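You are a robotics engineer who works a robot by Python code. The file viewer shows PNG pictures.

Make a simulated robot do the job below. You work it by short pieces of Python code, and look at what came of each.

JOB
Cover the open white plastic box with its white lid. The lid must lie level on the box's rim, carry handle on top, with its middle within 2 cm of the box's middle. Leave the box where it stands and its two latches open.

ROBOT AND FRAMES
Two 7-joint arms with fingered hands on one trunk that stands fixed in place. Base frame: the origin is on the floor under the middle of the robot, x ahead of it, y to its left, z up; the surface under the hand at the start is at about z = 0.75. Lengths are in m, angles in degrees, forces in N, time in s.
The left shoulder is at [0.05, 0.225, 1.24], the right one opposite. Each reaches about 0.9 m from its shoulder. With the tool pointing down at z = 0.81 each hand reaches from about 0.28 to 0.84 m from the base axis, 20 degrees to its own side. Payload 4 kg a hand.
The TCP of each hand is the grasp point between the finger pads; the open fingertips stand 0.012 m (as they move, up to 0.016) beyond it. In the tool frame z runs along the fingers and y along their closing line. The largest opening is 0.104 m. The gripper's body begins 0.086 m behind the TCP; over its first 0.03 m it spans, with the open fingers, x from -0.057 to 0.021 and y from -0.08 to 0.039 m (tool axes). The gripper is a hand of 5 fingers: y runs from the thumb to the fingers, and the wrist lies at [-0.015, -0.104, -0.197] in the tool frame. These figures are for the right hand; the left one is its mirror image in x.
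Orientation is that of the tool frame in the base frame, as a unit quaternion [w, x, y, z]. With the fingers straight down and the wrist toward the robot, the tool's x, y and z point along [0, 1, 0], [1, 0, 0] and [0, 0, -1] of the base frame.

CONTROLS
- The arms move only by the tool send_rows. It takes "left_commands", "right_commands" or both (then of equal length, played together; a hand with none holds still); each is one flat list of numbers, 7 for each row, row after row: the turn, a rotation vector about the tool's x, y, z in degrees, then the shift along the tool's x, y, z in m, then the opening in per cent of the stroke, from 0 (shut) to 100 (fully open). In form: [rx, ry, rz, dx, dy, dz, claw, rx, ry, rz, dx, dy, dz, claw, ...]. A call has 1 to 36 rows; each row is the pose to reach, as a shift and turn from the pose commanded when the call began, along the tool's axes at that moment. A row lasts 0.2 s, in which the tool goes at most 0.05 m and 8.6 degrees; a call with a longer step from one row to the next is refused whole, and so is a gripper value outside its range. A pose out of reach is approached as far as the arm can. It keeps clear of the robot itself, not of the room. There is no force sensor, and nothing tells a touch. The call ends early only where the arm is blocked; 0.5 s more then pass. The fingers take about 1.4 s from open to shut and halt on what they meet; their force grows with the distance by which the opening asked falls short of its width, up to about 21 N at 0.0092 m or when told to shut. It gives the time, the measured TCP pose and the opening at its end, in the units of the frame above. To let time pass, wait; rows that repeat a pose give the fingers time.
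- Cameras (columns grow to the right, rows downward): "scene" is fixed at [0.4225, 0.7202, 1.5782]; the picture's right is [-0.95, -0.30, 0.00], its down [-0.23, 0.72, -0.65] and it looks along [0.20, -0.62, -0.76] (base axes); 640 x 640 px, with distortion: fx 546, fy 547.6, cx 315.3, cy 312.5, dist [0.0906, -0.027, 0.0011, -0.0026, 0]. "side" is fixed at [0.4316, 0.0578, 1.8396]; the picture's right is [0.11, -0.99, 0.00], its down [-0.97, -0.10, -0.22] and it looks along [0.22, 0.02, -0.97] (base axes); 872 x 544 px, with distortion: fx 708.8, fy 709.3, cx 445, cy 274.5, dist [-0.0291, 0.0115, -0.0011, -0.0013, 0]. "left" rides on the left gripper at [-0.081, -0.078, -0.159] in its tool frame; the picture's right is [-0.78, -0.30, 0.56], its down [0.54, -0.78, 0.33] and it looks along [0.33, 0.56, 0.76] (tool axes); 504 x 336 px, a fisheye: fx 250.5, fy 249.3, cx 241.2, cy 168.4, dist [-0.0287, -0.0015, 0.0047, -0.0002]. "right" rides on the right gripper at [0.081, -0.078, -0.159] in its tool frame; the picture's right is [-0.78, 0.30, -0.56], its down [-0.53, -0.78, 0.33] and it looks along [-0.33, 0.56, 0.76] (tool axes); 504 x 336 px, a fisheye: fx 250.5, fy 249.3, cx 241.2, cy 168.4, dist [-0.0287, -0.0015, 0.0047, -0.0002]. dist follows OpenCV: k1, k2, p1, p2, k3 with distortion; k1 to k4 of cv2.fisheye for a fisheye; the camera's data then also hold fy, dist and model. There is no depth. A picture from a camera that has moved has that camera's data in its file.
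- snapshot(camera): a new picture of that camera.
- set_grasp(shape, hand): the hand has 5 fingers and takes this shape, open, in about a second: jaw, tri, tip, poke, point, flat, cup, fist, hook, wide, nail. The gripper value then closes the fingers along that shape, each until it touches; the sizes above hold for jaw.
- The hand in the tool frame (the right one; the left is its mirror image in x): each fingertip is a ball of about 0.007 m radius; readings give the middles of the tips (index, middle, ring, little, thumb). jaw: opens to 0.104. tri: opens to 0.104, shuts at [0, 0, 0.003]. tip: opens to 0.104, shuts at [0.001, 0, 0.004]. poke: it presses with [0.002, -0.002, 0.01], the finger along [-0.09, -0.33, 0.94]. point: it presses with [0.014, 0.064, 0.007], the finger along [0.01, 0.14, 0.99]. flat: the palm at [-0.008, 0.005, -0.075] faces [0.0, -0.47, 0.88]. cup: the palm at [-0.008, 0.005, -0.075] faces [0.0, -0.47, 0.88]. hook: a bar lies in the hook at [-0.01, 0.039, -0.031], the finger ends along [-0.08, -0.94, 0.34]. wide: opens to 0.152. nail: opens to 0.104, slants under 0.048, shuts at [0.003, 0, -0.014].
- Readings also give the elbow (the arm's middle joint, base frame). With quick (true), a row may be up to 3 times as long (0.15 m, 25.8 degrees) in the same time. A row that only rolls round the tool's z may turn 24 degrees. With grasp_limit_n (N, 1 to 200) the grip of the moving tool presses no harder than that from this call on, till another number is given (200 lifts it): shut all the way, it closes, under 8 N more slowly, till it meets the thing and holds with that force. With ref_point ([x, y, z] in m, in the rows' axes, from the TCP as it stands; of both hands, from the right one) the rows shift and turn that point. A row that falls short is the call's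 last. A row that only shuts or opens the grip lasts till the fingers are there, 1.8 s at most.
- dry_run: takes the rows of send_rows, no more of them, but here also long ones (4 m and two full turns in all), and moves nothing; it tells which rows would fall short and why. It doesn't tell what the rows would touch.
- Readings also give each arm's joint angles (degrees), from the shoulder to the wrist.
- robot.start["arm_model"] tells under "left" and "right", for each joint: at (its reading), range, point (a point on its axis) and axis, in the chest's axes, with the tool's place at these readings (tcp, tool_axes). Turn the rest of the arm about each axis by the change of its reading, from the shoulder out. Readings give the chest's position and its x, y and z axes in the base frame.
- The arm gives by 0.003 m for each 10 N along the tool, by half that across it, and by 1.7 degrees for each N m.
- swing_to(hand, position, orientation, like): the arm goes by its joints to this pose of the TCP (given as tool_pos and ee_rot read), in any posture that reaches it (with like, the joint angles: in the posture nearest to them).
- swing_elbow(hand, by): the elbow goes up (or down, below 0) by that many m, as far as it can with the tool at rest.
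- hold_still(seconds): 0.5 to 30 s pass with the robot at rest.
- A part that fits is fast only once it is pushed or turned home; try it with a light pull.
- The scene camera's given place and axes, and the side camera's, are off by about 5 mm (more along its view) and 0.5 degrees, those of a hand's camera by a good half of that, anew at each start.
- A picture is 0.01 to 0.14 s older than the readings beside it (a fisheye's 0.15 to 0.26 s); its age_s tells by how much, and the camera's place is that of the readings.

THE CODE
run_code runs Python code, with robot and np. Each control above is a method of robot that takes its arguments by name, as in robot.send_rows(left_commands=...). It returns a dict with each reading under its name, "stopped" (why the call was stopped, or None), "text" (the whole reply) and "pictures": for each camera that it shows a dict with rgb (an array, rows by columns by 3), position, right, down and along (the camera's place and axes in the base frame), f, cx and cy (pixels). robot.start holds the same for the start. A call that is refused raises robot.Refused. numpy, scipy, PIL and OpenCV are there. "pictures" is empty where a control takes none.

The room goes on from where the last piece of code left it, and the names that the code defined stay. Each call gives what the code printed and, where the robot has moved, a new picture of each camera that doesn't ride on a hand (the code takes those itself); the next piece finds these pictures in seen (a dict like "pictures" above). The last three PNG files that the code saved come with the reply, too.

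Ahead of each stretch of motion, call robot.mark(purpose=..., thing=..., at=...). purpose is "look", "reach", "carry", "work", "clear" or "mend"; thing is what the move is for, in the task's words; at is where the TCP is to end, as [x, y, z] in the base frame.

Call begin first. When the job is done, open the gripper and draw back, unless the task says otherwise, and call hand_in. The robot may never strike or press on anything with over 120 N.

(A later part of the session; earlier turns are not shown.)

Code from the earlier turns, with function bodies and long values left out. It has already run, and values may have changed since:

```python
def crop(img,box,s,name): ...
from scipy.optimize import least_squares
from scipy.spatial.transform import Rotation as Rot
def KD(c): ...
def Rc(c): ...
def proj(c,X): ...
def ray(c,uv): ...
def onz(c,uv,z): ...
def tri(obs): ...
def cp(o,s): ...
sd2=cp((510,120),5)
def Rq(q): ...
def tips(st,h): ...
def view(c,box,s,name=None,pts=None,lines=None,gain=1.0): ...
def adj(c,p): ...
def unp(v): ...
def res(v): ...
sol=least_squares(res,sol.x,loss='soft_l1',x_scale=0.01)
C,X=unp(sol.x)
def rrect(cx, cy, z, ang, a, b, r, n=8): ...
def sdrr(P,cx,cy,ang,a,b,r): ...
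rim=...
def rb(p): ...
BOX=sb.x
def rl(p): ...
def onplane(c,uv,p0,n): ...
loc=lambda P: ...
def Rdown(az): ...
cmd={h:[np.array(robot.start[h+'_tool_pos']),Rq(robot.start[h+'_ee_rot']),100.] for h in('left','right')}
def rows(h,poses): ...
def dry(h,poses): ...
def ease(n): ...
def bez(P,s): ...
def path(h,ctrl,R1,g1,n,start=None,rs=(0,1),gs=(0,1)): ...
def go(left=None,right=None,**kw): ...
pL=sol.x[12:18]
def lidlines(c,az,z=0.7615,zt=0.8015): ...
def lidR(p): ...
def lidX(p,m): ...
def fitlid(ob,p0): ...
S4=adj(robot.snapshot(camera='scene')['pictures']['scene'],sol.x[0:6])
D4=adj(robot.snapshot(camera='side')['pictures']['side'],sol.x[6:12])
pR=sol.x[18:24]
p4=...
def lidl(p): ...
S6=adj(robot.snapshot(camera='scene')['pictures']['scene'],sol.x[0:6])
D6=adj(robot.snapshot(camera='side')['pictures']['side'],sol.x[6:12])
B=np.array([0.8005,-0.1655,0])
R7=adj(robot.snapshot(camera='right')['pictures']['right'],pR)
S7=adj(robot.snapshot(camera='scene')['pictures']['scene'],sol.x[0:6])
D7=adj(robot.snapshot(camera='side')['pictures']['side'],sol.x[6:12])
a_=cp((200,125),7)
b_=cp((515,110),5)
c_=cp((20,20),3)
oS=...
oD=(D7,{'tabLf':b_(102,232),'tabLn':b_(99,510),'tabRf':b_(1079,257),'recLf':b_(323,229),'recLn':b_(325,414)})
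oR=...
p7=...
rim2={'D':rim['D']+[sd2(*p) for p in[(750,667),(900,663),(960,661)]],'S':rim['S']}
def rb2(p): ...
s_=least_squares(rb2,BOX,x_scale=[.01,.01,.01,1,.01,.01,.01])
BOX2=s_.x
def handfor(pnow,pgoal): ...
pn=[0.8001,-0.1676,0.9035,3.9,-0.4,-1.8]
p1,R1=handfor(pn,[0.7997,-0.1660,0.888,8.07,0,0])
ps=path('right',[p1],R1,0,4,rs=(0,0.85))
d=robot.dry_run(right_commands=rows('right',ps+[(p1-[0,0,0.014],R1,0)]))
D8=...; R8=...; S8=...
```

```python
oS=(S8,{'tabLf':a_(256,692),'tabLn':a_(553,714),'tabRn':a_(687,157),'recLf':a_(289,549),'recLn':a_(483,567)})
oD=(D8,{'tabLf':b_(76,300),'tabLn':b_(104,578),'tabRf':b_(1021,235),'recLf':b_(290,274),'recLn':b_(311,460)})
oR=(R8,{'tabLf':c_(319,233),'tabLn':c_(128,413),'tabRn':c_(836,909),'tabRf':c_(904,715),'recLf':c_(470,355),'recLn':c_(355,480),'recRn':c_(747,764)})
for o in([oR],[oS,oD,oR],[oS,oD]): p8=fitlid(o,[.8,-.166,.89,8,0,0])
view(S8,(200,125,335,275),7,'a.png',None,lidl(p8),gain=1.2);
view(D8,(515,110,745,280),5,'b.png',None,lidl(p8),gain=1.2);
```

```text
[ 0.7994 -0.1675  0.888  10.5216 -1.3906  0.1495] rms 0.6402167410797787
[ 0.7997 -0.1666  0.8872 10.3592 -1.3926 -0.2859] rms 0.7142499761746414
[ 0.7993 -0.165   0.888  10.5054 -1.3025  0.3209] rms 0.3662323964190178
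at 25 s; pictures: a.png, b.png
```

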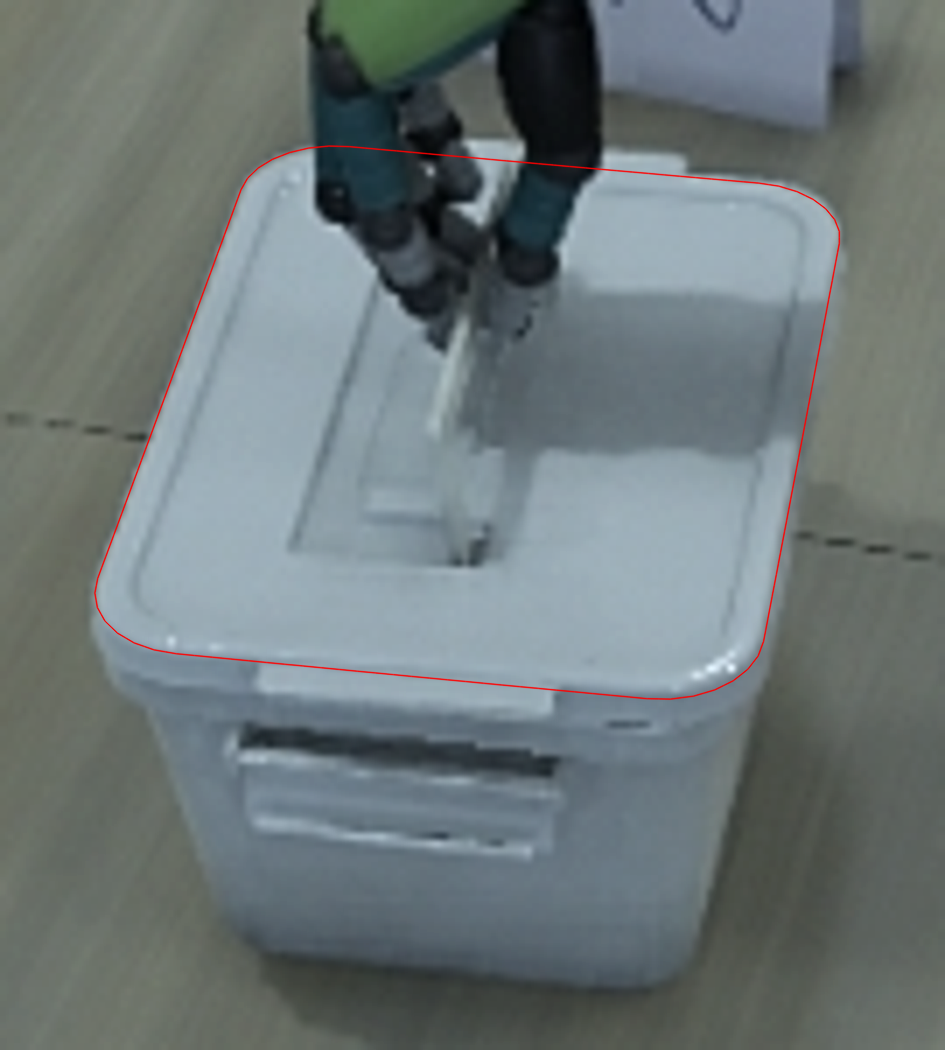

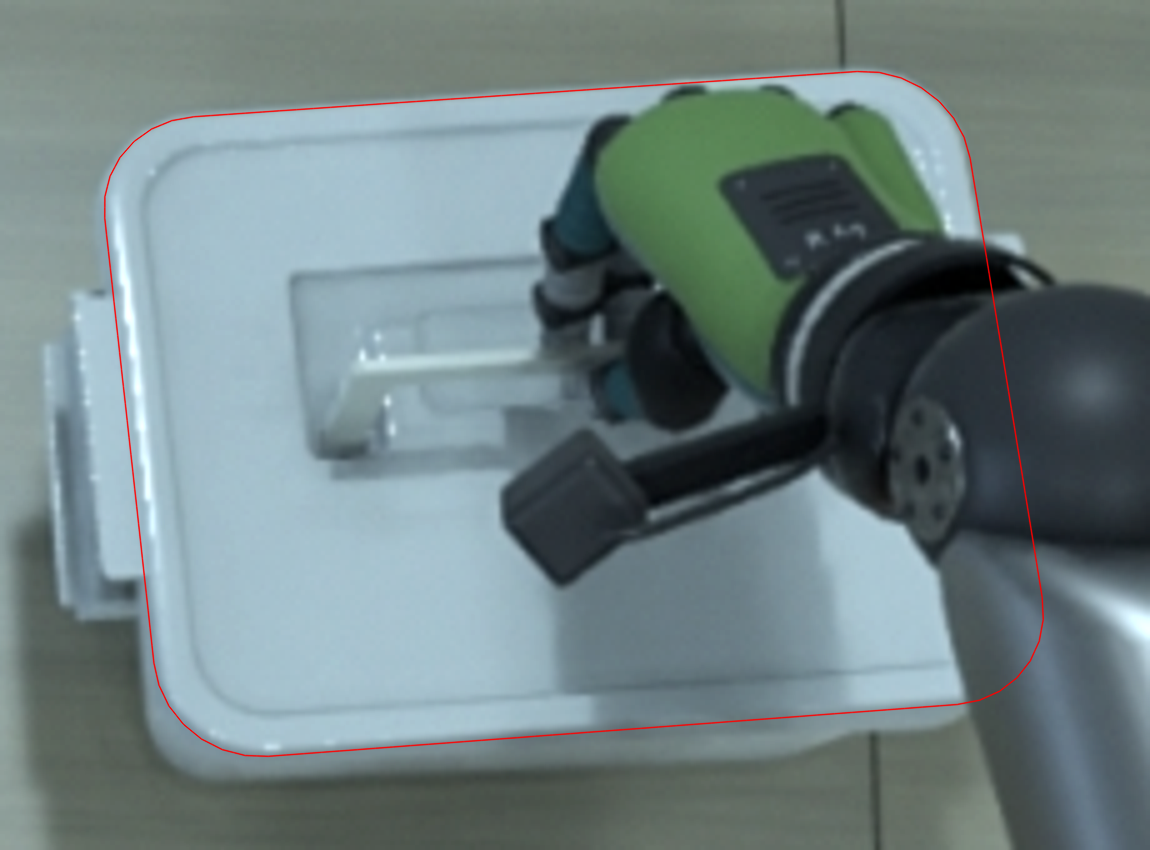

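```python
pn=[0.7993,-0.1652,0.888,10.45,-0.7,0.2]
p1,R1=handfor(pn,[0.7997,-0.1659,0.8765,8.07,0,0]); print(p1)
p0_=cmd['right'][0]
ps=[(np.r_[p1[:2],p0_[2]-0.002],R1,0),(np.r_[p1[:2],p0_[2]-0.005],R1,0),(np.r_[p1[:2],p0_[2]-0.009],R1,0),(p1,R1,0)]
r=go(right=ps)
def shots():
    return (adj(robot.snapshot(camera='right')['pictures']['right'],pR),adj(robot.snapshot(camera='scene')['pictures']['scene'],sol.x[0:6]),adj(robot.snapshot(camera='side')['pictures']['side'],sol.x[6:12]))
R9,S9,D9=shots()
view(R9,(20,20,380,336),3,'a.png',gain=1.1);
view(S9,(200,125,335,275),7,'b.png',gain=1.2);
view(D9,(515,110,745,280),5,'c.png',gain=1.2);
```

```text
[ 0.8012 -0.1655  0.913 ]
time: 26.1
left_tool_pos: [0.5004, 0.3702, 1.0016]
left_ee_rot: [-0.001, 0.671, 0.742, 0.001]
left_opening: 0.0608
left_shape: jaw
left_fingertips: [[-0.0061, 0.0386, 0.0041], [0.0113, 0.038, 0.003], [0.0265, 0.0394, 0.0004], [0.042, 0.0384, -0.0108], [-0.0002, -0.039, 0.0031]]
left_joint angles: [35.9, 74.8, -36.5, 119.3, 53.2, -69.8, 46.9]
left_elbow: [0.1252, 0.5601, 1.1662]
right_tool_pos: [0.8007, -0.1665, 0.9119]
right_ee_rot: [-0.017, 0.595, 0.803, 0.003]
right_opening: 0.0
right_shape: jaw
right_fingertips: [[0.0046, 0.0062, 0.0042], [-0.0105, 0.0054, 0.0026], [-0.0267, 0.0022, 0.0006], [-0.043, 0.003, -0.0117], [0.0, -0.0084, 0.0034]]
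right_joint angles: [74.5, 10.5, -68.4, 24.9, 71.9, -47.9, -5.7]
right_elbow: [0.3865, -0.2714, 1.1538]
right joints allow a turn about the tool's z of: [50.0, 0.0]
chest position: [-0.0005, -0.0009, 1.2408]
chest axes: [[1.0, 0.0, 0.0], [0.0, 1.0, 0.0], [0.0, 0.0, 1.0]]
at 26 s; pictures: scene, side, a.png, b.png, c.png
```

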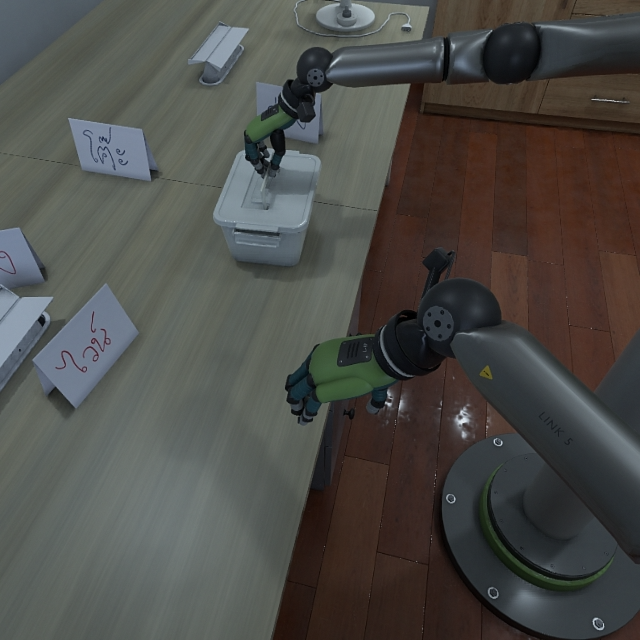

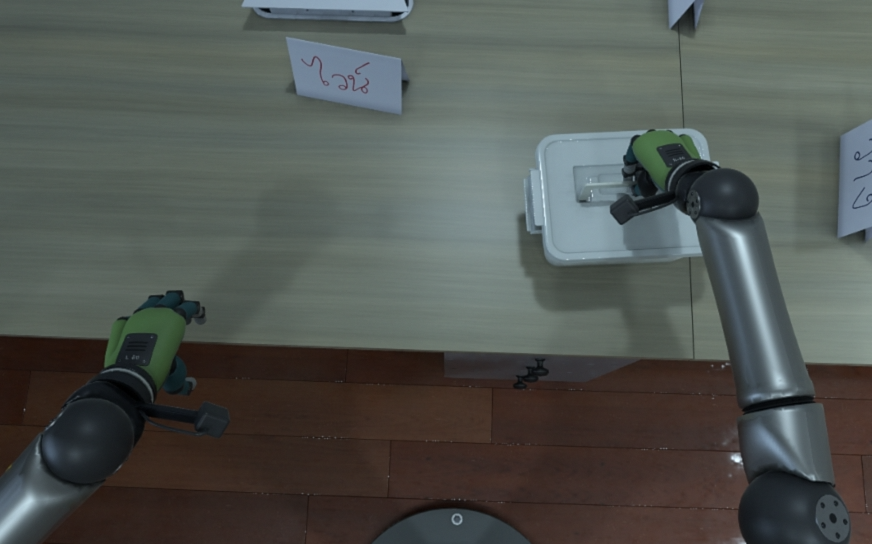

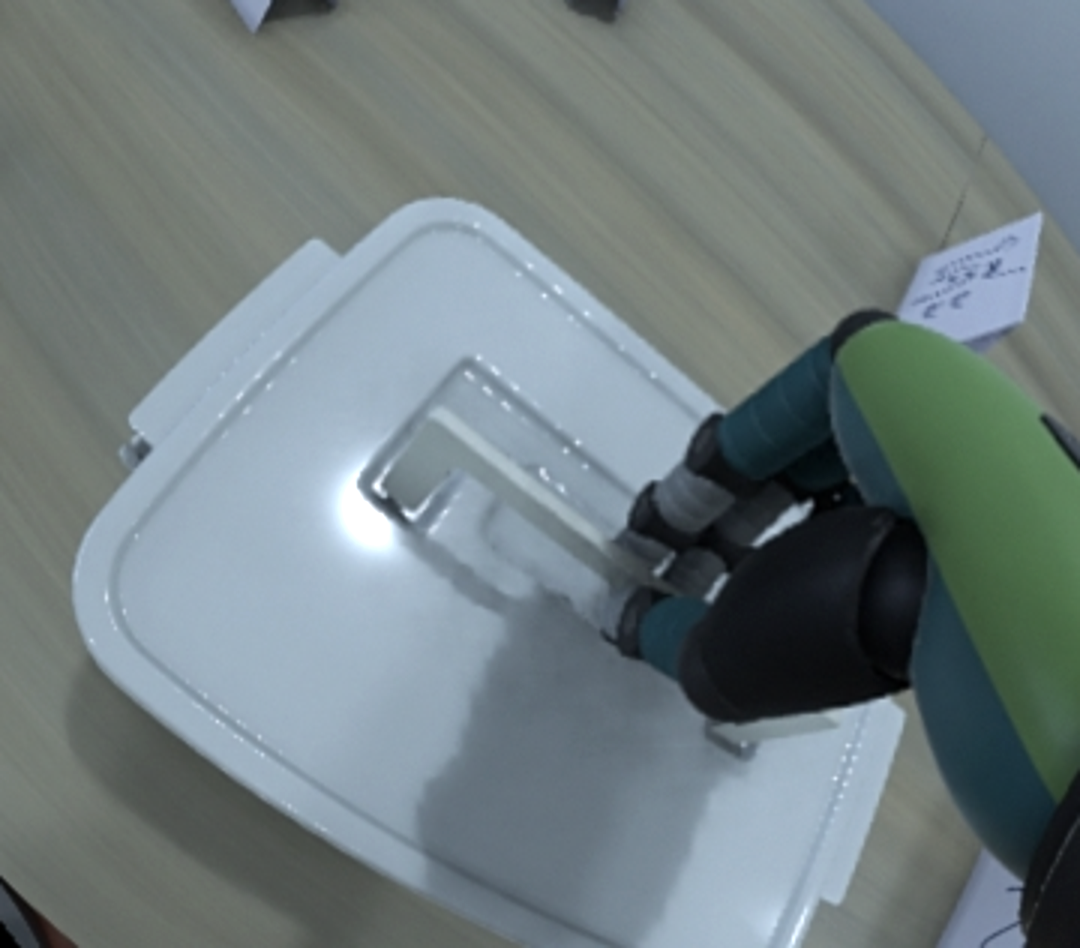

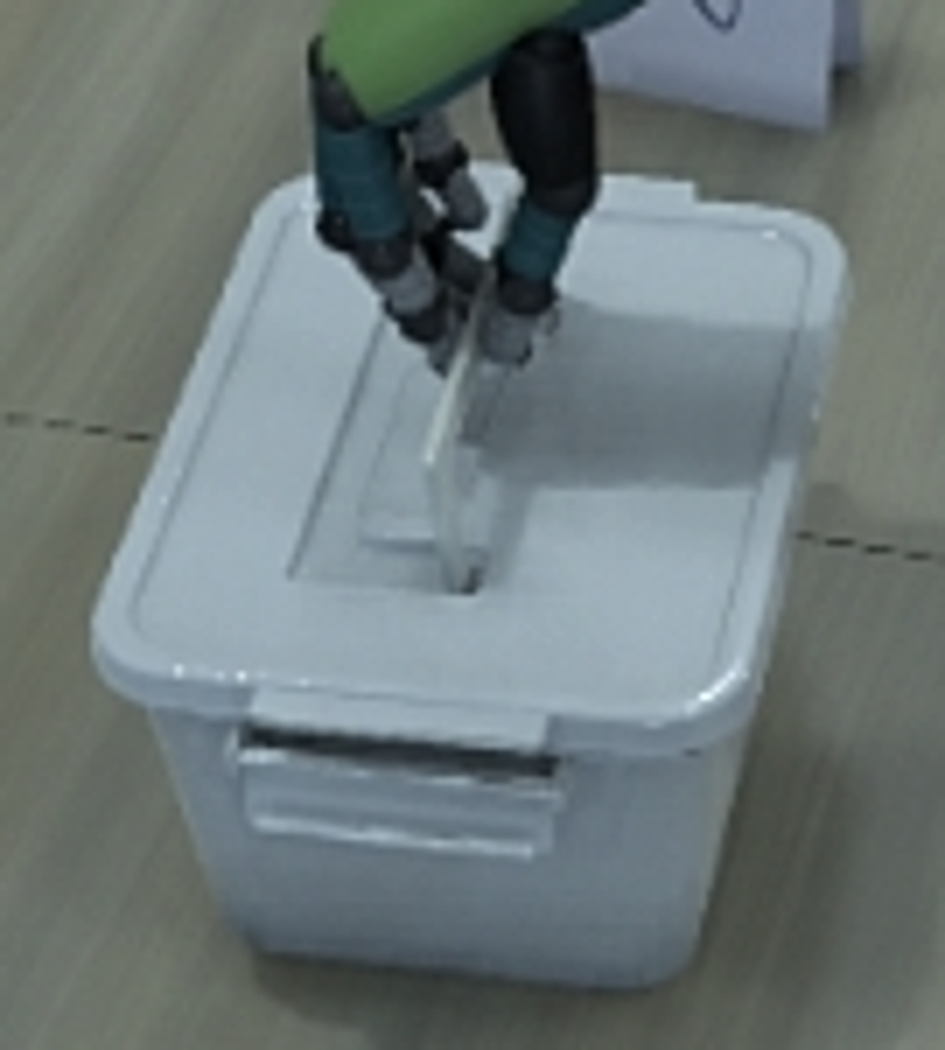

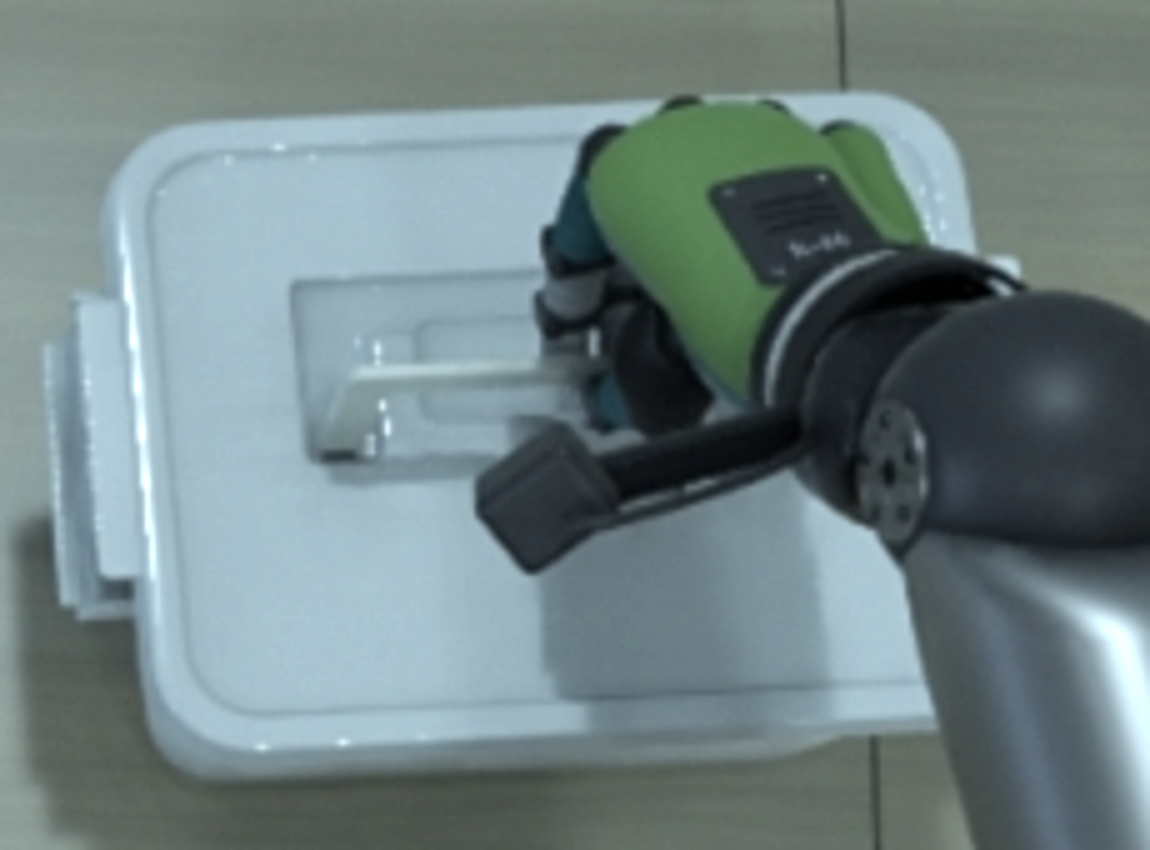

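```python
oS=(S9,{'tabLf':a_(248,722),'tabLn':a_(545,748),'tabRn':a_(696,184),'recLf':a_(287,577),'recLn':a_(480,597)})
oD=(D9,{'tabLf':b_(78,305),'tabLn':b_(99,579),'tabRf':b_(1017,258),'recLf':b_(291,282),'recLn':b_(306,464)})
oR=(R9,{'tabLf':c_(316,236),'tabLn':c_(127,418),'tabRn':c_(839,906),'tabRf':c_(907,711),'recLf':c_(468,356),'recLn':c_(355,482),'recRn':c_(750,760)})
for o in([oR],[oS,oD,oR],[oS,oD]): p9=fitlid(o,[.8,-.166,.88,8,0,0])
for c in (R7,R8,R9): pass
print(lidX(p9,[[-.12,.09,0],[-.12,-.09,0],[.12,.09,0],[.12,-.09,0]]))
```

```text
[ 0.7982 -0.1674  0.8756  8.9587 -0.7852 -0.3731] rms 0.581810555691076
[ 0.7989 -0.1671  0.8755  8.9282 -0.8748 -0.4446] rms 0.7341361486743133
[ 0.8    -0.1664  0.8765  9.1584 -1.0909 -0.2395] rms 0.3840655241488782
[[ 0.9079 -0.2705  0.8787]
 [ 0.7302 -0.2992  0.8753]
 [ 0.8697 -0.0336  0.8777]
 [ 0.6921 -0.0622  0.8743]]
at 26 s; pictures: none, as the robot has not moved
```

```python
p1,R1,_=cmd['right']; pd=p1-[0,0,0.002]
parkR=np.array([0.60,-0.24,1.03])
ret=path('right',[pd+[-0.003,0,0.09],pd+[-0.06,-0.02,0.12],parkR],Rdown(8),60,11,start=(pd,R1,35),rs=(0.2,1),gs=(0.15,0.8))
d=robot.dry_run(right_commands=rows('right',[(pd,R1,0),(pd,R1,35)]+ret)); print(d['text'])
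assert d['text'].startswith('every row')
r=go(right=[(pd,R1,0)])
robot.mark(purpose='clear',thing='white lid on the box',at=list(parkR))
r=go(right=[(pd,R1,35)]+ret)
Ra,Sa,Da=shots()
view(Ra,(90,10,330,230),4,'a.png',gain=1.1);
view(Sa,(200,125,335,275),7,'b.png',gain=1.2);
view(Da,(515,110,745,280),5,'c.png',gain=1.2);
```

```text
every row is in reach
right fingertips at the last pose, as now bent (base frame): [[0.605, -0.234, 1.025], [0.607, -0.25, 1.026], [0.606, -0.267, 1.028], [0.609, -0.282, 1.041], [0.592, -0.241, 1.026]]
time: 26.5
left_tool_pos: [0.5002, 0.3702, 1.0017]
left_ee_rot: [-0.001, 0.671, 0.742, 0.001]
left_opening: 0.0608
left_shape: jaw
left_fingertips: [[-0.0061, 0.0386, 0.0041], [0.0113, 0.038, 0.003], [0.0265, 0.0394, 0.0004], [0.042, 0.0384, -0.0108], [-0.0002, -0.039, 0.0031]]
left_joint angles: [35.9, 74.8, -36.5, 119.3, 53.2, -69.8, 46.9]
left_elbow: [0.1252, 0.5601, 1.1662]
right_tool_pos: [0.801, -0.1664, 0.9115]
right_ee_rot: [-0.016, 0.595, 0.803, 0.004]
right_opening: 0.0
right_shape: jaw
right_fingertips: [[0.0046, 0.0062, 0.0042], [-0.0105, 0.0054, 0.0026], [-0.0267, 0.0022, 0.0006], [-0.043, 0.003, -0.0117], [0.0, -0.0084, 0.0034]]
right_joint angles: [74.5, 10.3, -68.2, 24.5, 72.0, -47.7, -6.0]
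right_elbow: [0.3886, -0.2676, 1.1531]
right joints allow a turn about the tool's z of: [50.0, 0.0]
chest position: [-0.0007, -0.0009, 1.2408]
chest axes: [[1.0, 0.0, 0.0002], [0.0, 1.0, 0.0], [-0.0002, 0.0, 1.0]]
time: 30.5
left_tool_pos: [0.5003, 0.3703, 1.0016]
left_ee_rot: [-0.001, 0.671, 0.742, 0.001]
left_opening: 0.0608
left_shape: jaw
left_fingertips: [[-0.0061, 0.0386, 0.0041], [0.0113, 0.038, 0.003], [0.0265, 0.0394, 0.0004], [0.042, 0.0384, -0.0108], [-0.0002, -0.039, 0.0031]]
left_joint angles: [35.9, 74.9, -36.5, 119.3, 53.2, -69.8, 46.9]
left_elbow: [0.1252, 0.5601, 1.1662]
right_tool_pos: [0.599, -0.2401, 1.0286]
right_ee_rot: [0.001, 0.655, 0.756, 0.0]
right_opening: 0.0628
right_shape: jaw
right_fingertips: [[0.0052, 0.0387, 0.0041], [-0.0109, 0.0379, 0.0043], [-0.0271, 0.0376, 0.0007], [-0.0431, 0.0411, -0.0121], [0.0003, -0.0387, 0.0034]]
right_joint angles: [74.9, 54.6, -72.6, 104.0, 58.4, -68.5, 42.7]
right_elbow: [0.2617, -0.4992, 1.1889]
right joints allow a turn about the tool's z of: [150.0, -180.0]
chest position: [-0.0005, -0.0009, 1.2408]
chest axes: [[1.0, 0.0, 0.0], [0.0, 1.0, 0.0], [0.0, 0.0, 1.0]]
at 31 s; pictures: scene, side, a.png, b.png, c.png
```

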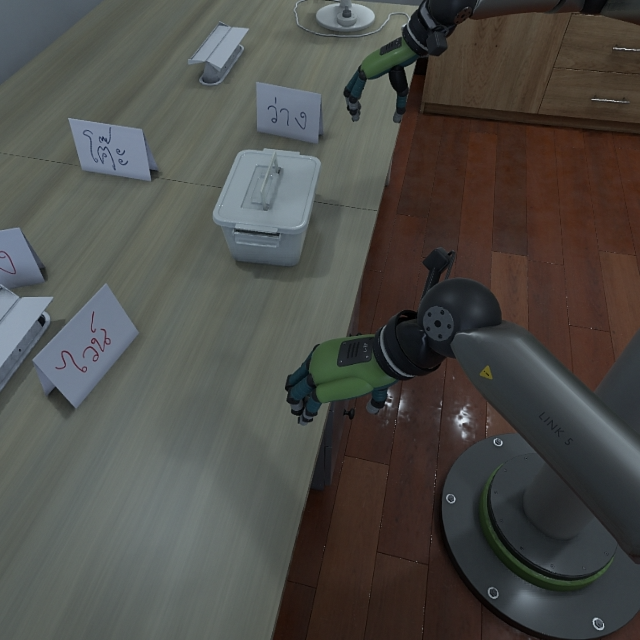

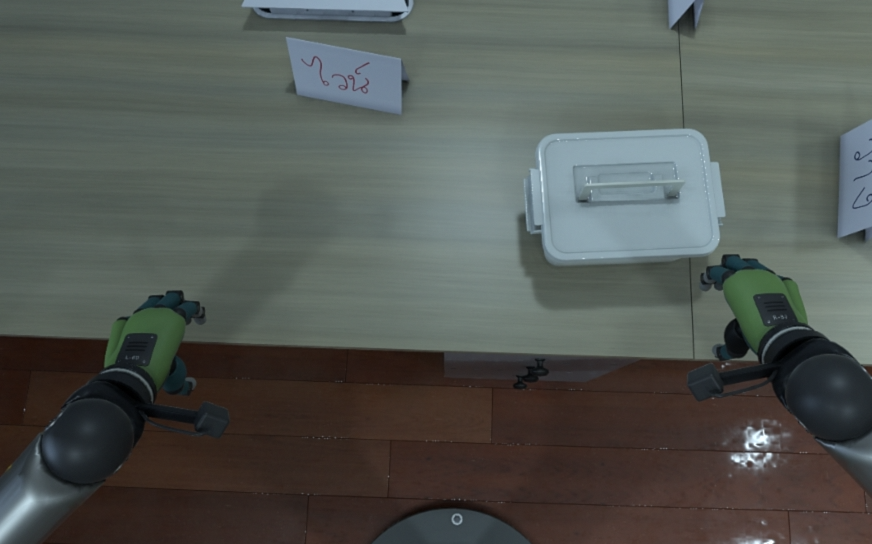

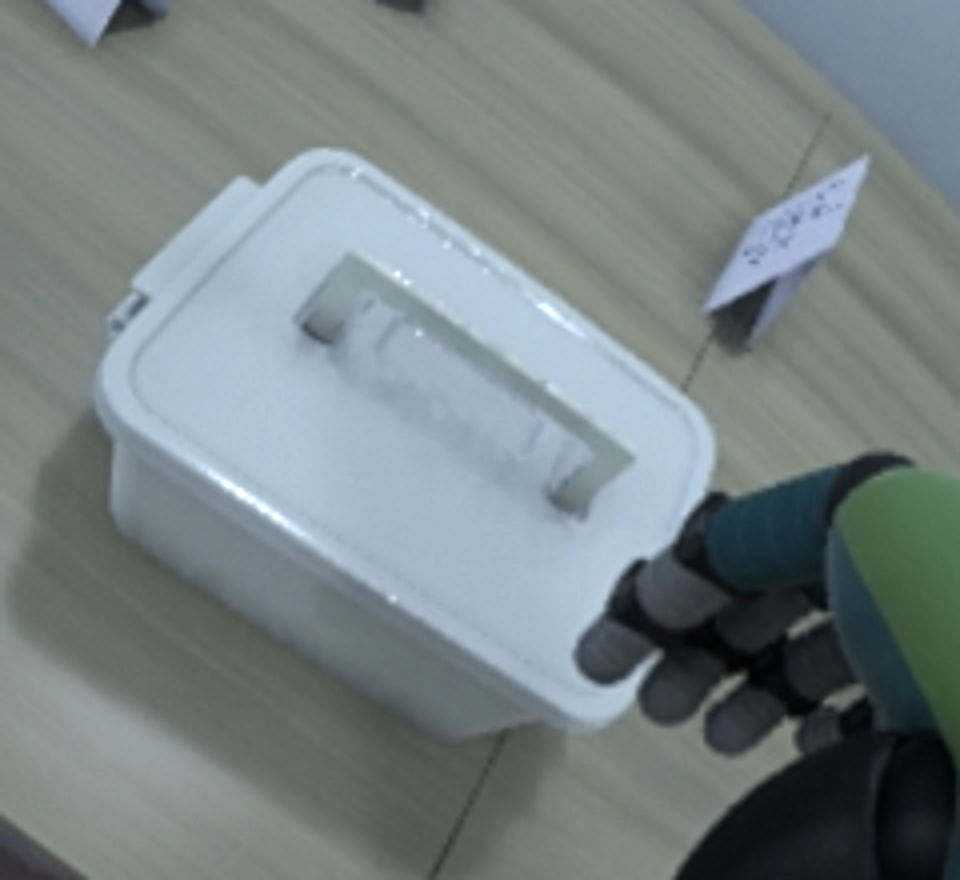

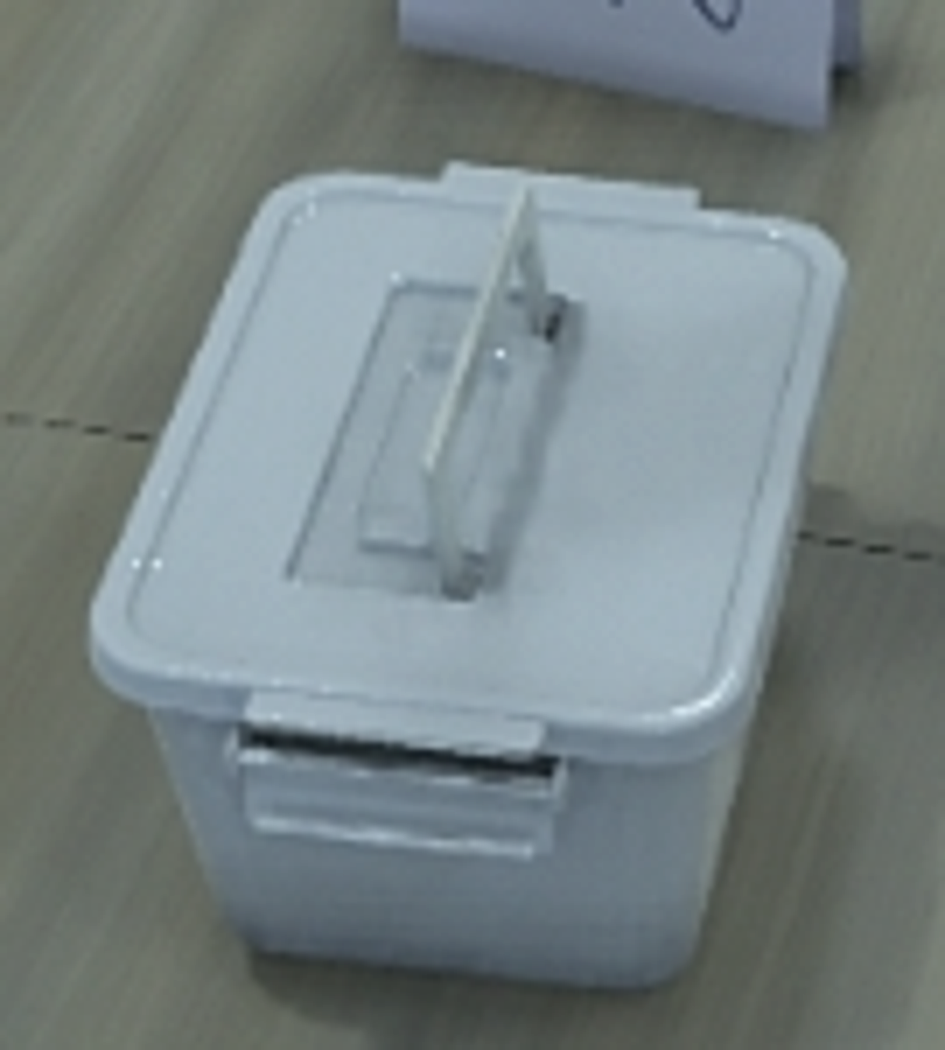

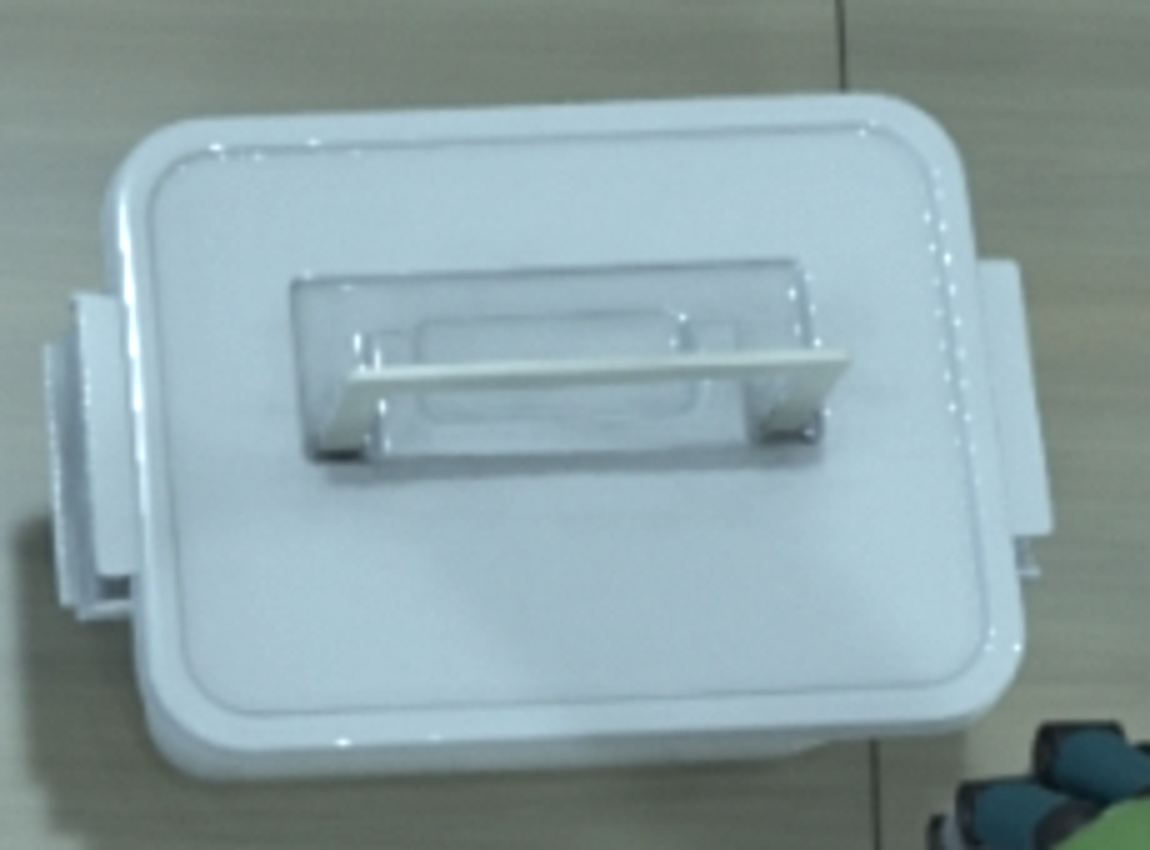

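```python
e_=cp((90,10),4)
oS=(Sa,{'tabLf':a_(244,724),'tabLn':a_(541,753),'tabRn':a_(699,190),'tabRf':a_(449,161),'recLf':a_(286,579),'recLn':a_(476,601),'recRf':a_(394,278)})
oD=(Da,{'tabLf':b_(78,300),'tabLn':b_(98,575),'tabRf':b_(1016,259),'tabRn':b_(1054,531),'recLf':b_(292,280),'recLn':b_(306,462),'recRf':b_(801,259),'recRn':b_(823,442)})
pf=fitlid([oS,oD],[.8,-.166,.88,8,0,0])
print('offset mm',1000*(pf[:2]-BOX2[:2]),'turn',pf[3]+90-BOX2[3],'top over rim mm',1000*(pf[2]-BOX2[2]))
print(lidX(pf,[[-.12,.09,0],[-.12,-.09,0],[.12,.09,0],[.12,-.09,0]])[:,2])
```

```text
[ 0.8006 -0.1664  0.8749  8.7607 -1.5638 -0.1958] rms 0.3893073188076012
offset mm [ 0.8788 -0.6491] turn 0.6891105954860848 top over rim mm 1.5997343812585996
[0.8778 0.8729 0.877  0.8721]
at 31 s; pictures: none, as the robot has not moved
```

```python
def fitring(ob,p0):
    def f(p):
        Rm=lidR(p[:6]); out=[]
        for c,u in ob:
            P=onplane(c,u,p[:3],Rm[:,2]); q=np.linalg.solve(Rm,(P-p[:3]).T).T
            out.append(sdrr(q,0,0,0,*p[6:]))
        return np.concatenate(out)
    s=least_squares(f,p0,x_scale=[.01]*3+[1]*3+[.01]*3); print(s.x,np.std(s.fun)); return s.x
def snap(c,p,dark,half=2.0):
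    Q=lidX(p[:6],rrect(0,0,0,0,*p[6:]))[:-1]; U=proj(c,Q); g=c['rgb'].astype(np.float32).mean(2); out=[]
    from scipy.ndimage import map_coordinates
    for i in range(len(U)):
        t=U[(i+1)%len(U)]-U[i-1]; n_=np.linalg.norm(t)
        if n_<1e-6: continue
        t/=n_; n=np.array([-t[1],t[0]]); s=np.linspace(-half,half,41)
        v=np.mean([map_coordinates(g,(U[i]+k*t+s[:,None]*n)[:,::-1].T,order=3) for k in(-1,0,1)],0)
        v=v-np.linspace(v[0],v[-1],len(v)); j=np.argmin(v) if dark else np.argmax(v)
        if 2<j<38 and abs(v[j])>5: out.append(U[i]+s[j]*n)
    return np.array(out)
pb=np.r_[BOX2[:3],8.07,0,0,BOX2[4:]]
pb=fitring([(c,snap(c,pb,False)) for c in (S6,D6)],pb)
pg=np.r_[pf,.1155,.084,.021]
for it in range(2): pg=fitring([(c,snap(c,pg,True)) for c in (Sa,Da)],pg)
view(Sa,(200,125,335,275),7,'a.png',None,[lidX(pg[:6],rrect(0,0,0,0,*pg[6:]))],gain=1.2);
```

```text
[ 0.8    -0.1658  0.8734  8.192  -0.0235  0.1148  0.12    0.0897  0.0246] 0.000302036341022486
[ 0.801  -0.1664  0.8752  8.6449 -1.2229 -0.1294  0.115   0.0846  0.0207] 0.000381718436145441
[ 0.8011 -0.1664  0.8751  8.633  -1.172  -0.1419  0.1151  0.0846  0.0208] 0.0004188760100550609
at 31 s; pictures: a.png
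```

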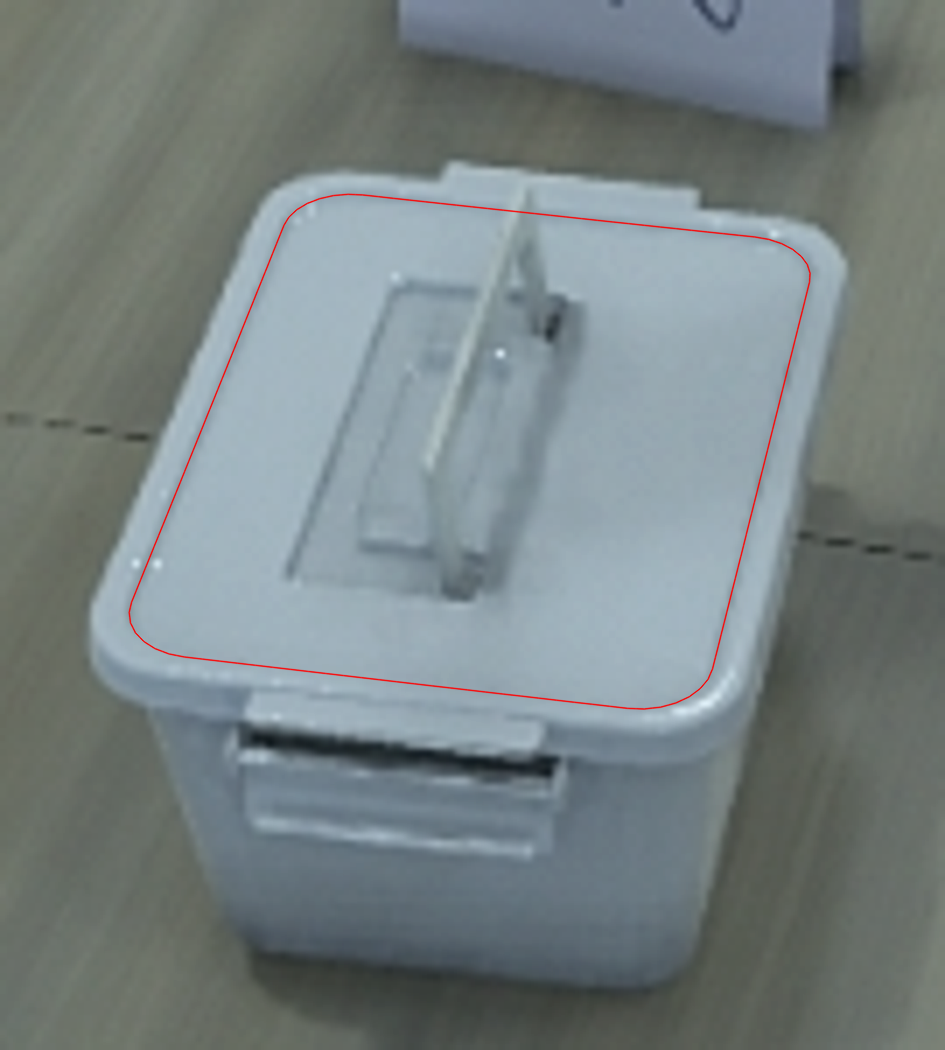

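```python
q=np.r_[p4[:4],0,0,pg[6:]]
for it in range(2):
    ob=[(c,snap(c,q,True)) for c in (S4,D4)]
    ob[0]=(S4,np.array([u for u in ob[0][1] if not(u[0]>283 and u[1]>335)]))
    q=fitring(ob,q)
q0=np.r_[.6546,.334,.7605,35.9,0,0,pg[6:]]
for it in range(2):
    ob=[(c,snap(c,q0,True)) for c in (C['S'],C['D'])]
    ob[1]=(C['D'],np.array([u for u in ob[1][1] if not(u[0]<270 and u[1]>285)]))
    q0=fitring(ob,q0)
La=adj(robot.snapshot(camera='left')['pictures']['left'],pL)
u=proj(La,[.79,-.12,.85])[0]; print(u)
x0,y0=int(u[0])-60,max(0,int(u[1])-50)
view(La,(x0,y0,x0+120,y0+110),8,'a.png',gain=1.1);
view(Sa,(208,205,318,255),10,'b.png',gain=1.4);
```

```text
[ 0.661   0.1459  0.7619  4.1936 -0.0386  0.1219  0.1151  0.0847  0.0212] 0.00023522602620572436
[ 0.661   0.1459  0.7619  4.192  -0.042   0.1373  0.1152  0.0847  0.0213] 0.00022812987009693527
[ 0.655   0.3335  0.7615 35.8866  0.0123  0.1566  0.1152  0.0847  0.0209] 0.0003754071437963353
[ 0.6551  0.3334  0.7616 35.8712  0.043   0.1688  0.1154  0.0847  0.0213] 0.0002407088321936519
[445.4844 -14.1512]
at 31 s; pictures: a.png, b.png
```

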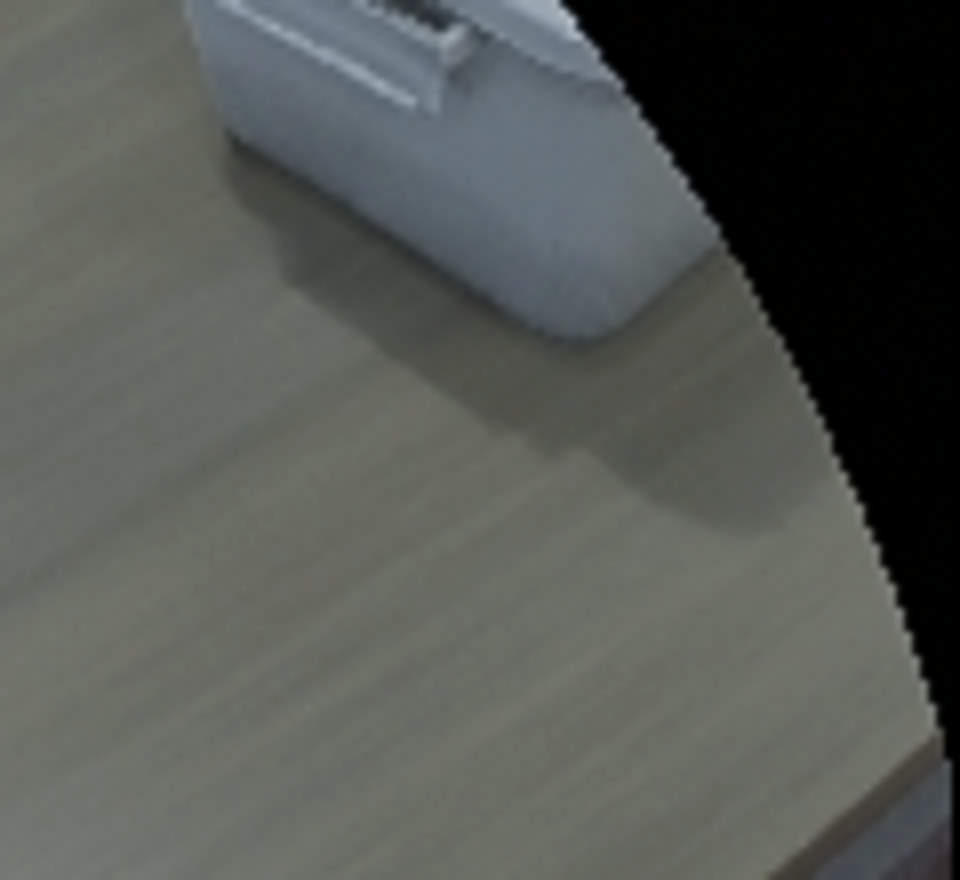

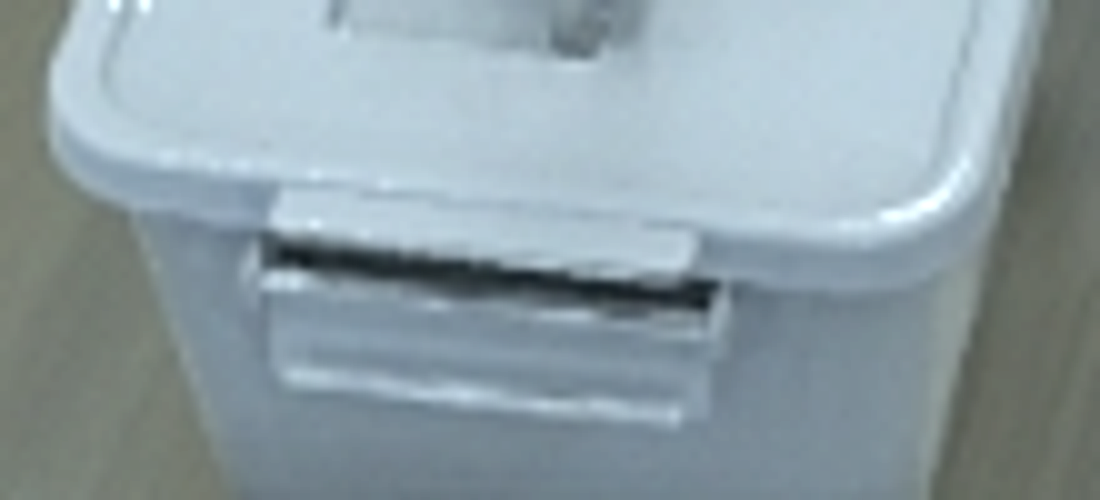

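Request:
hand_in()

```text
Handed in.
```

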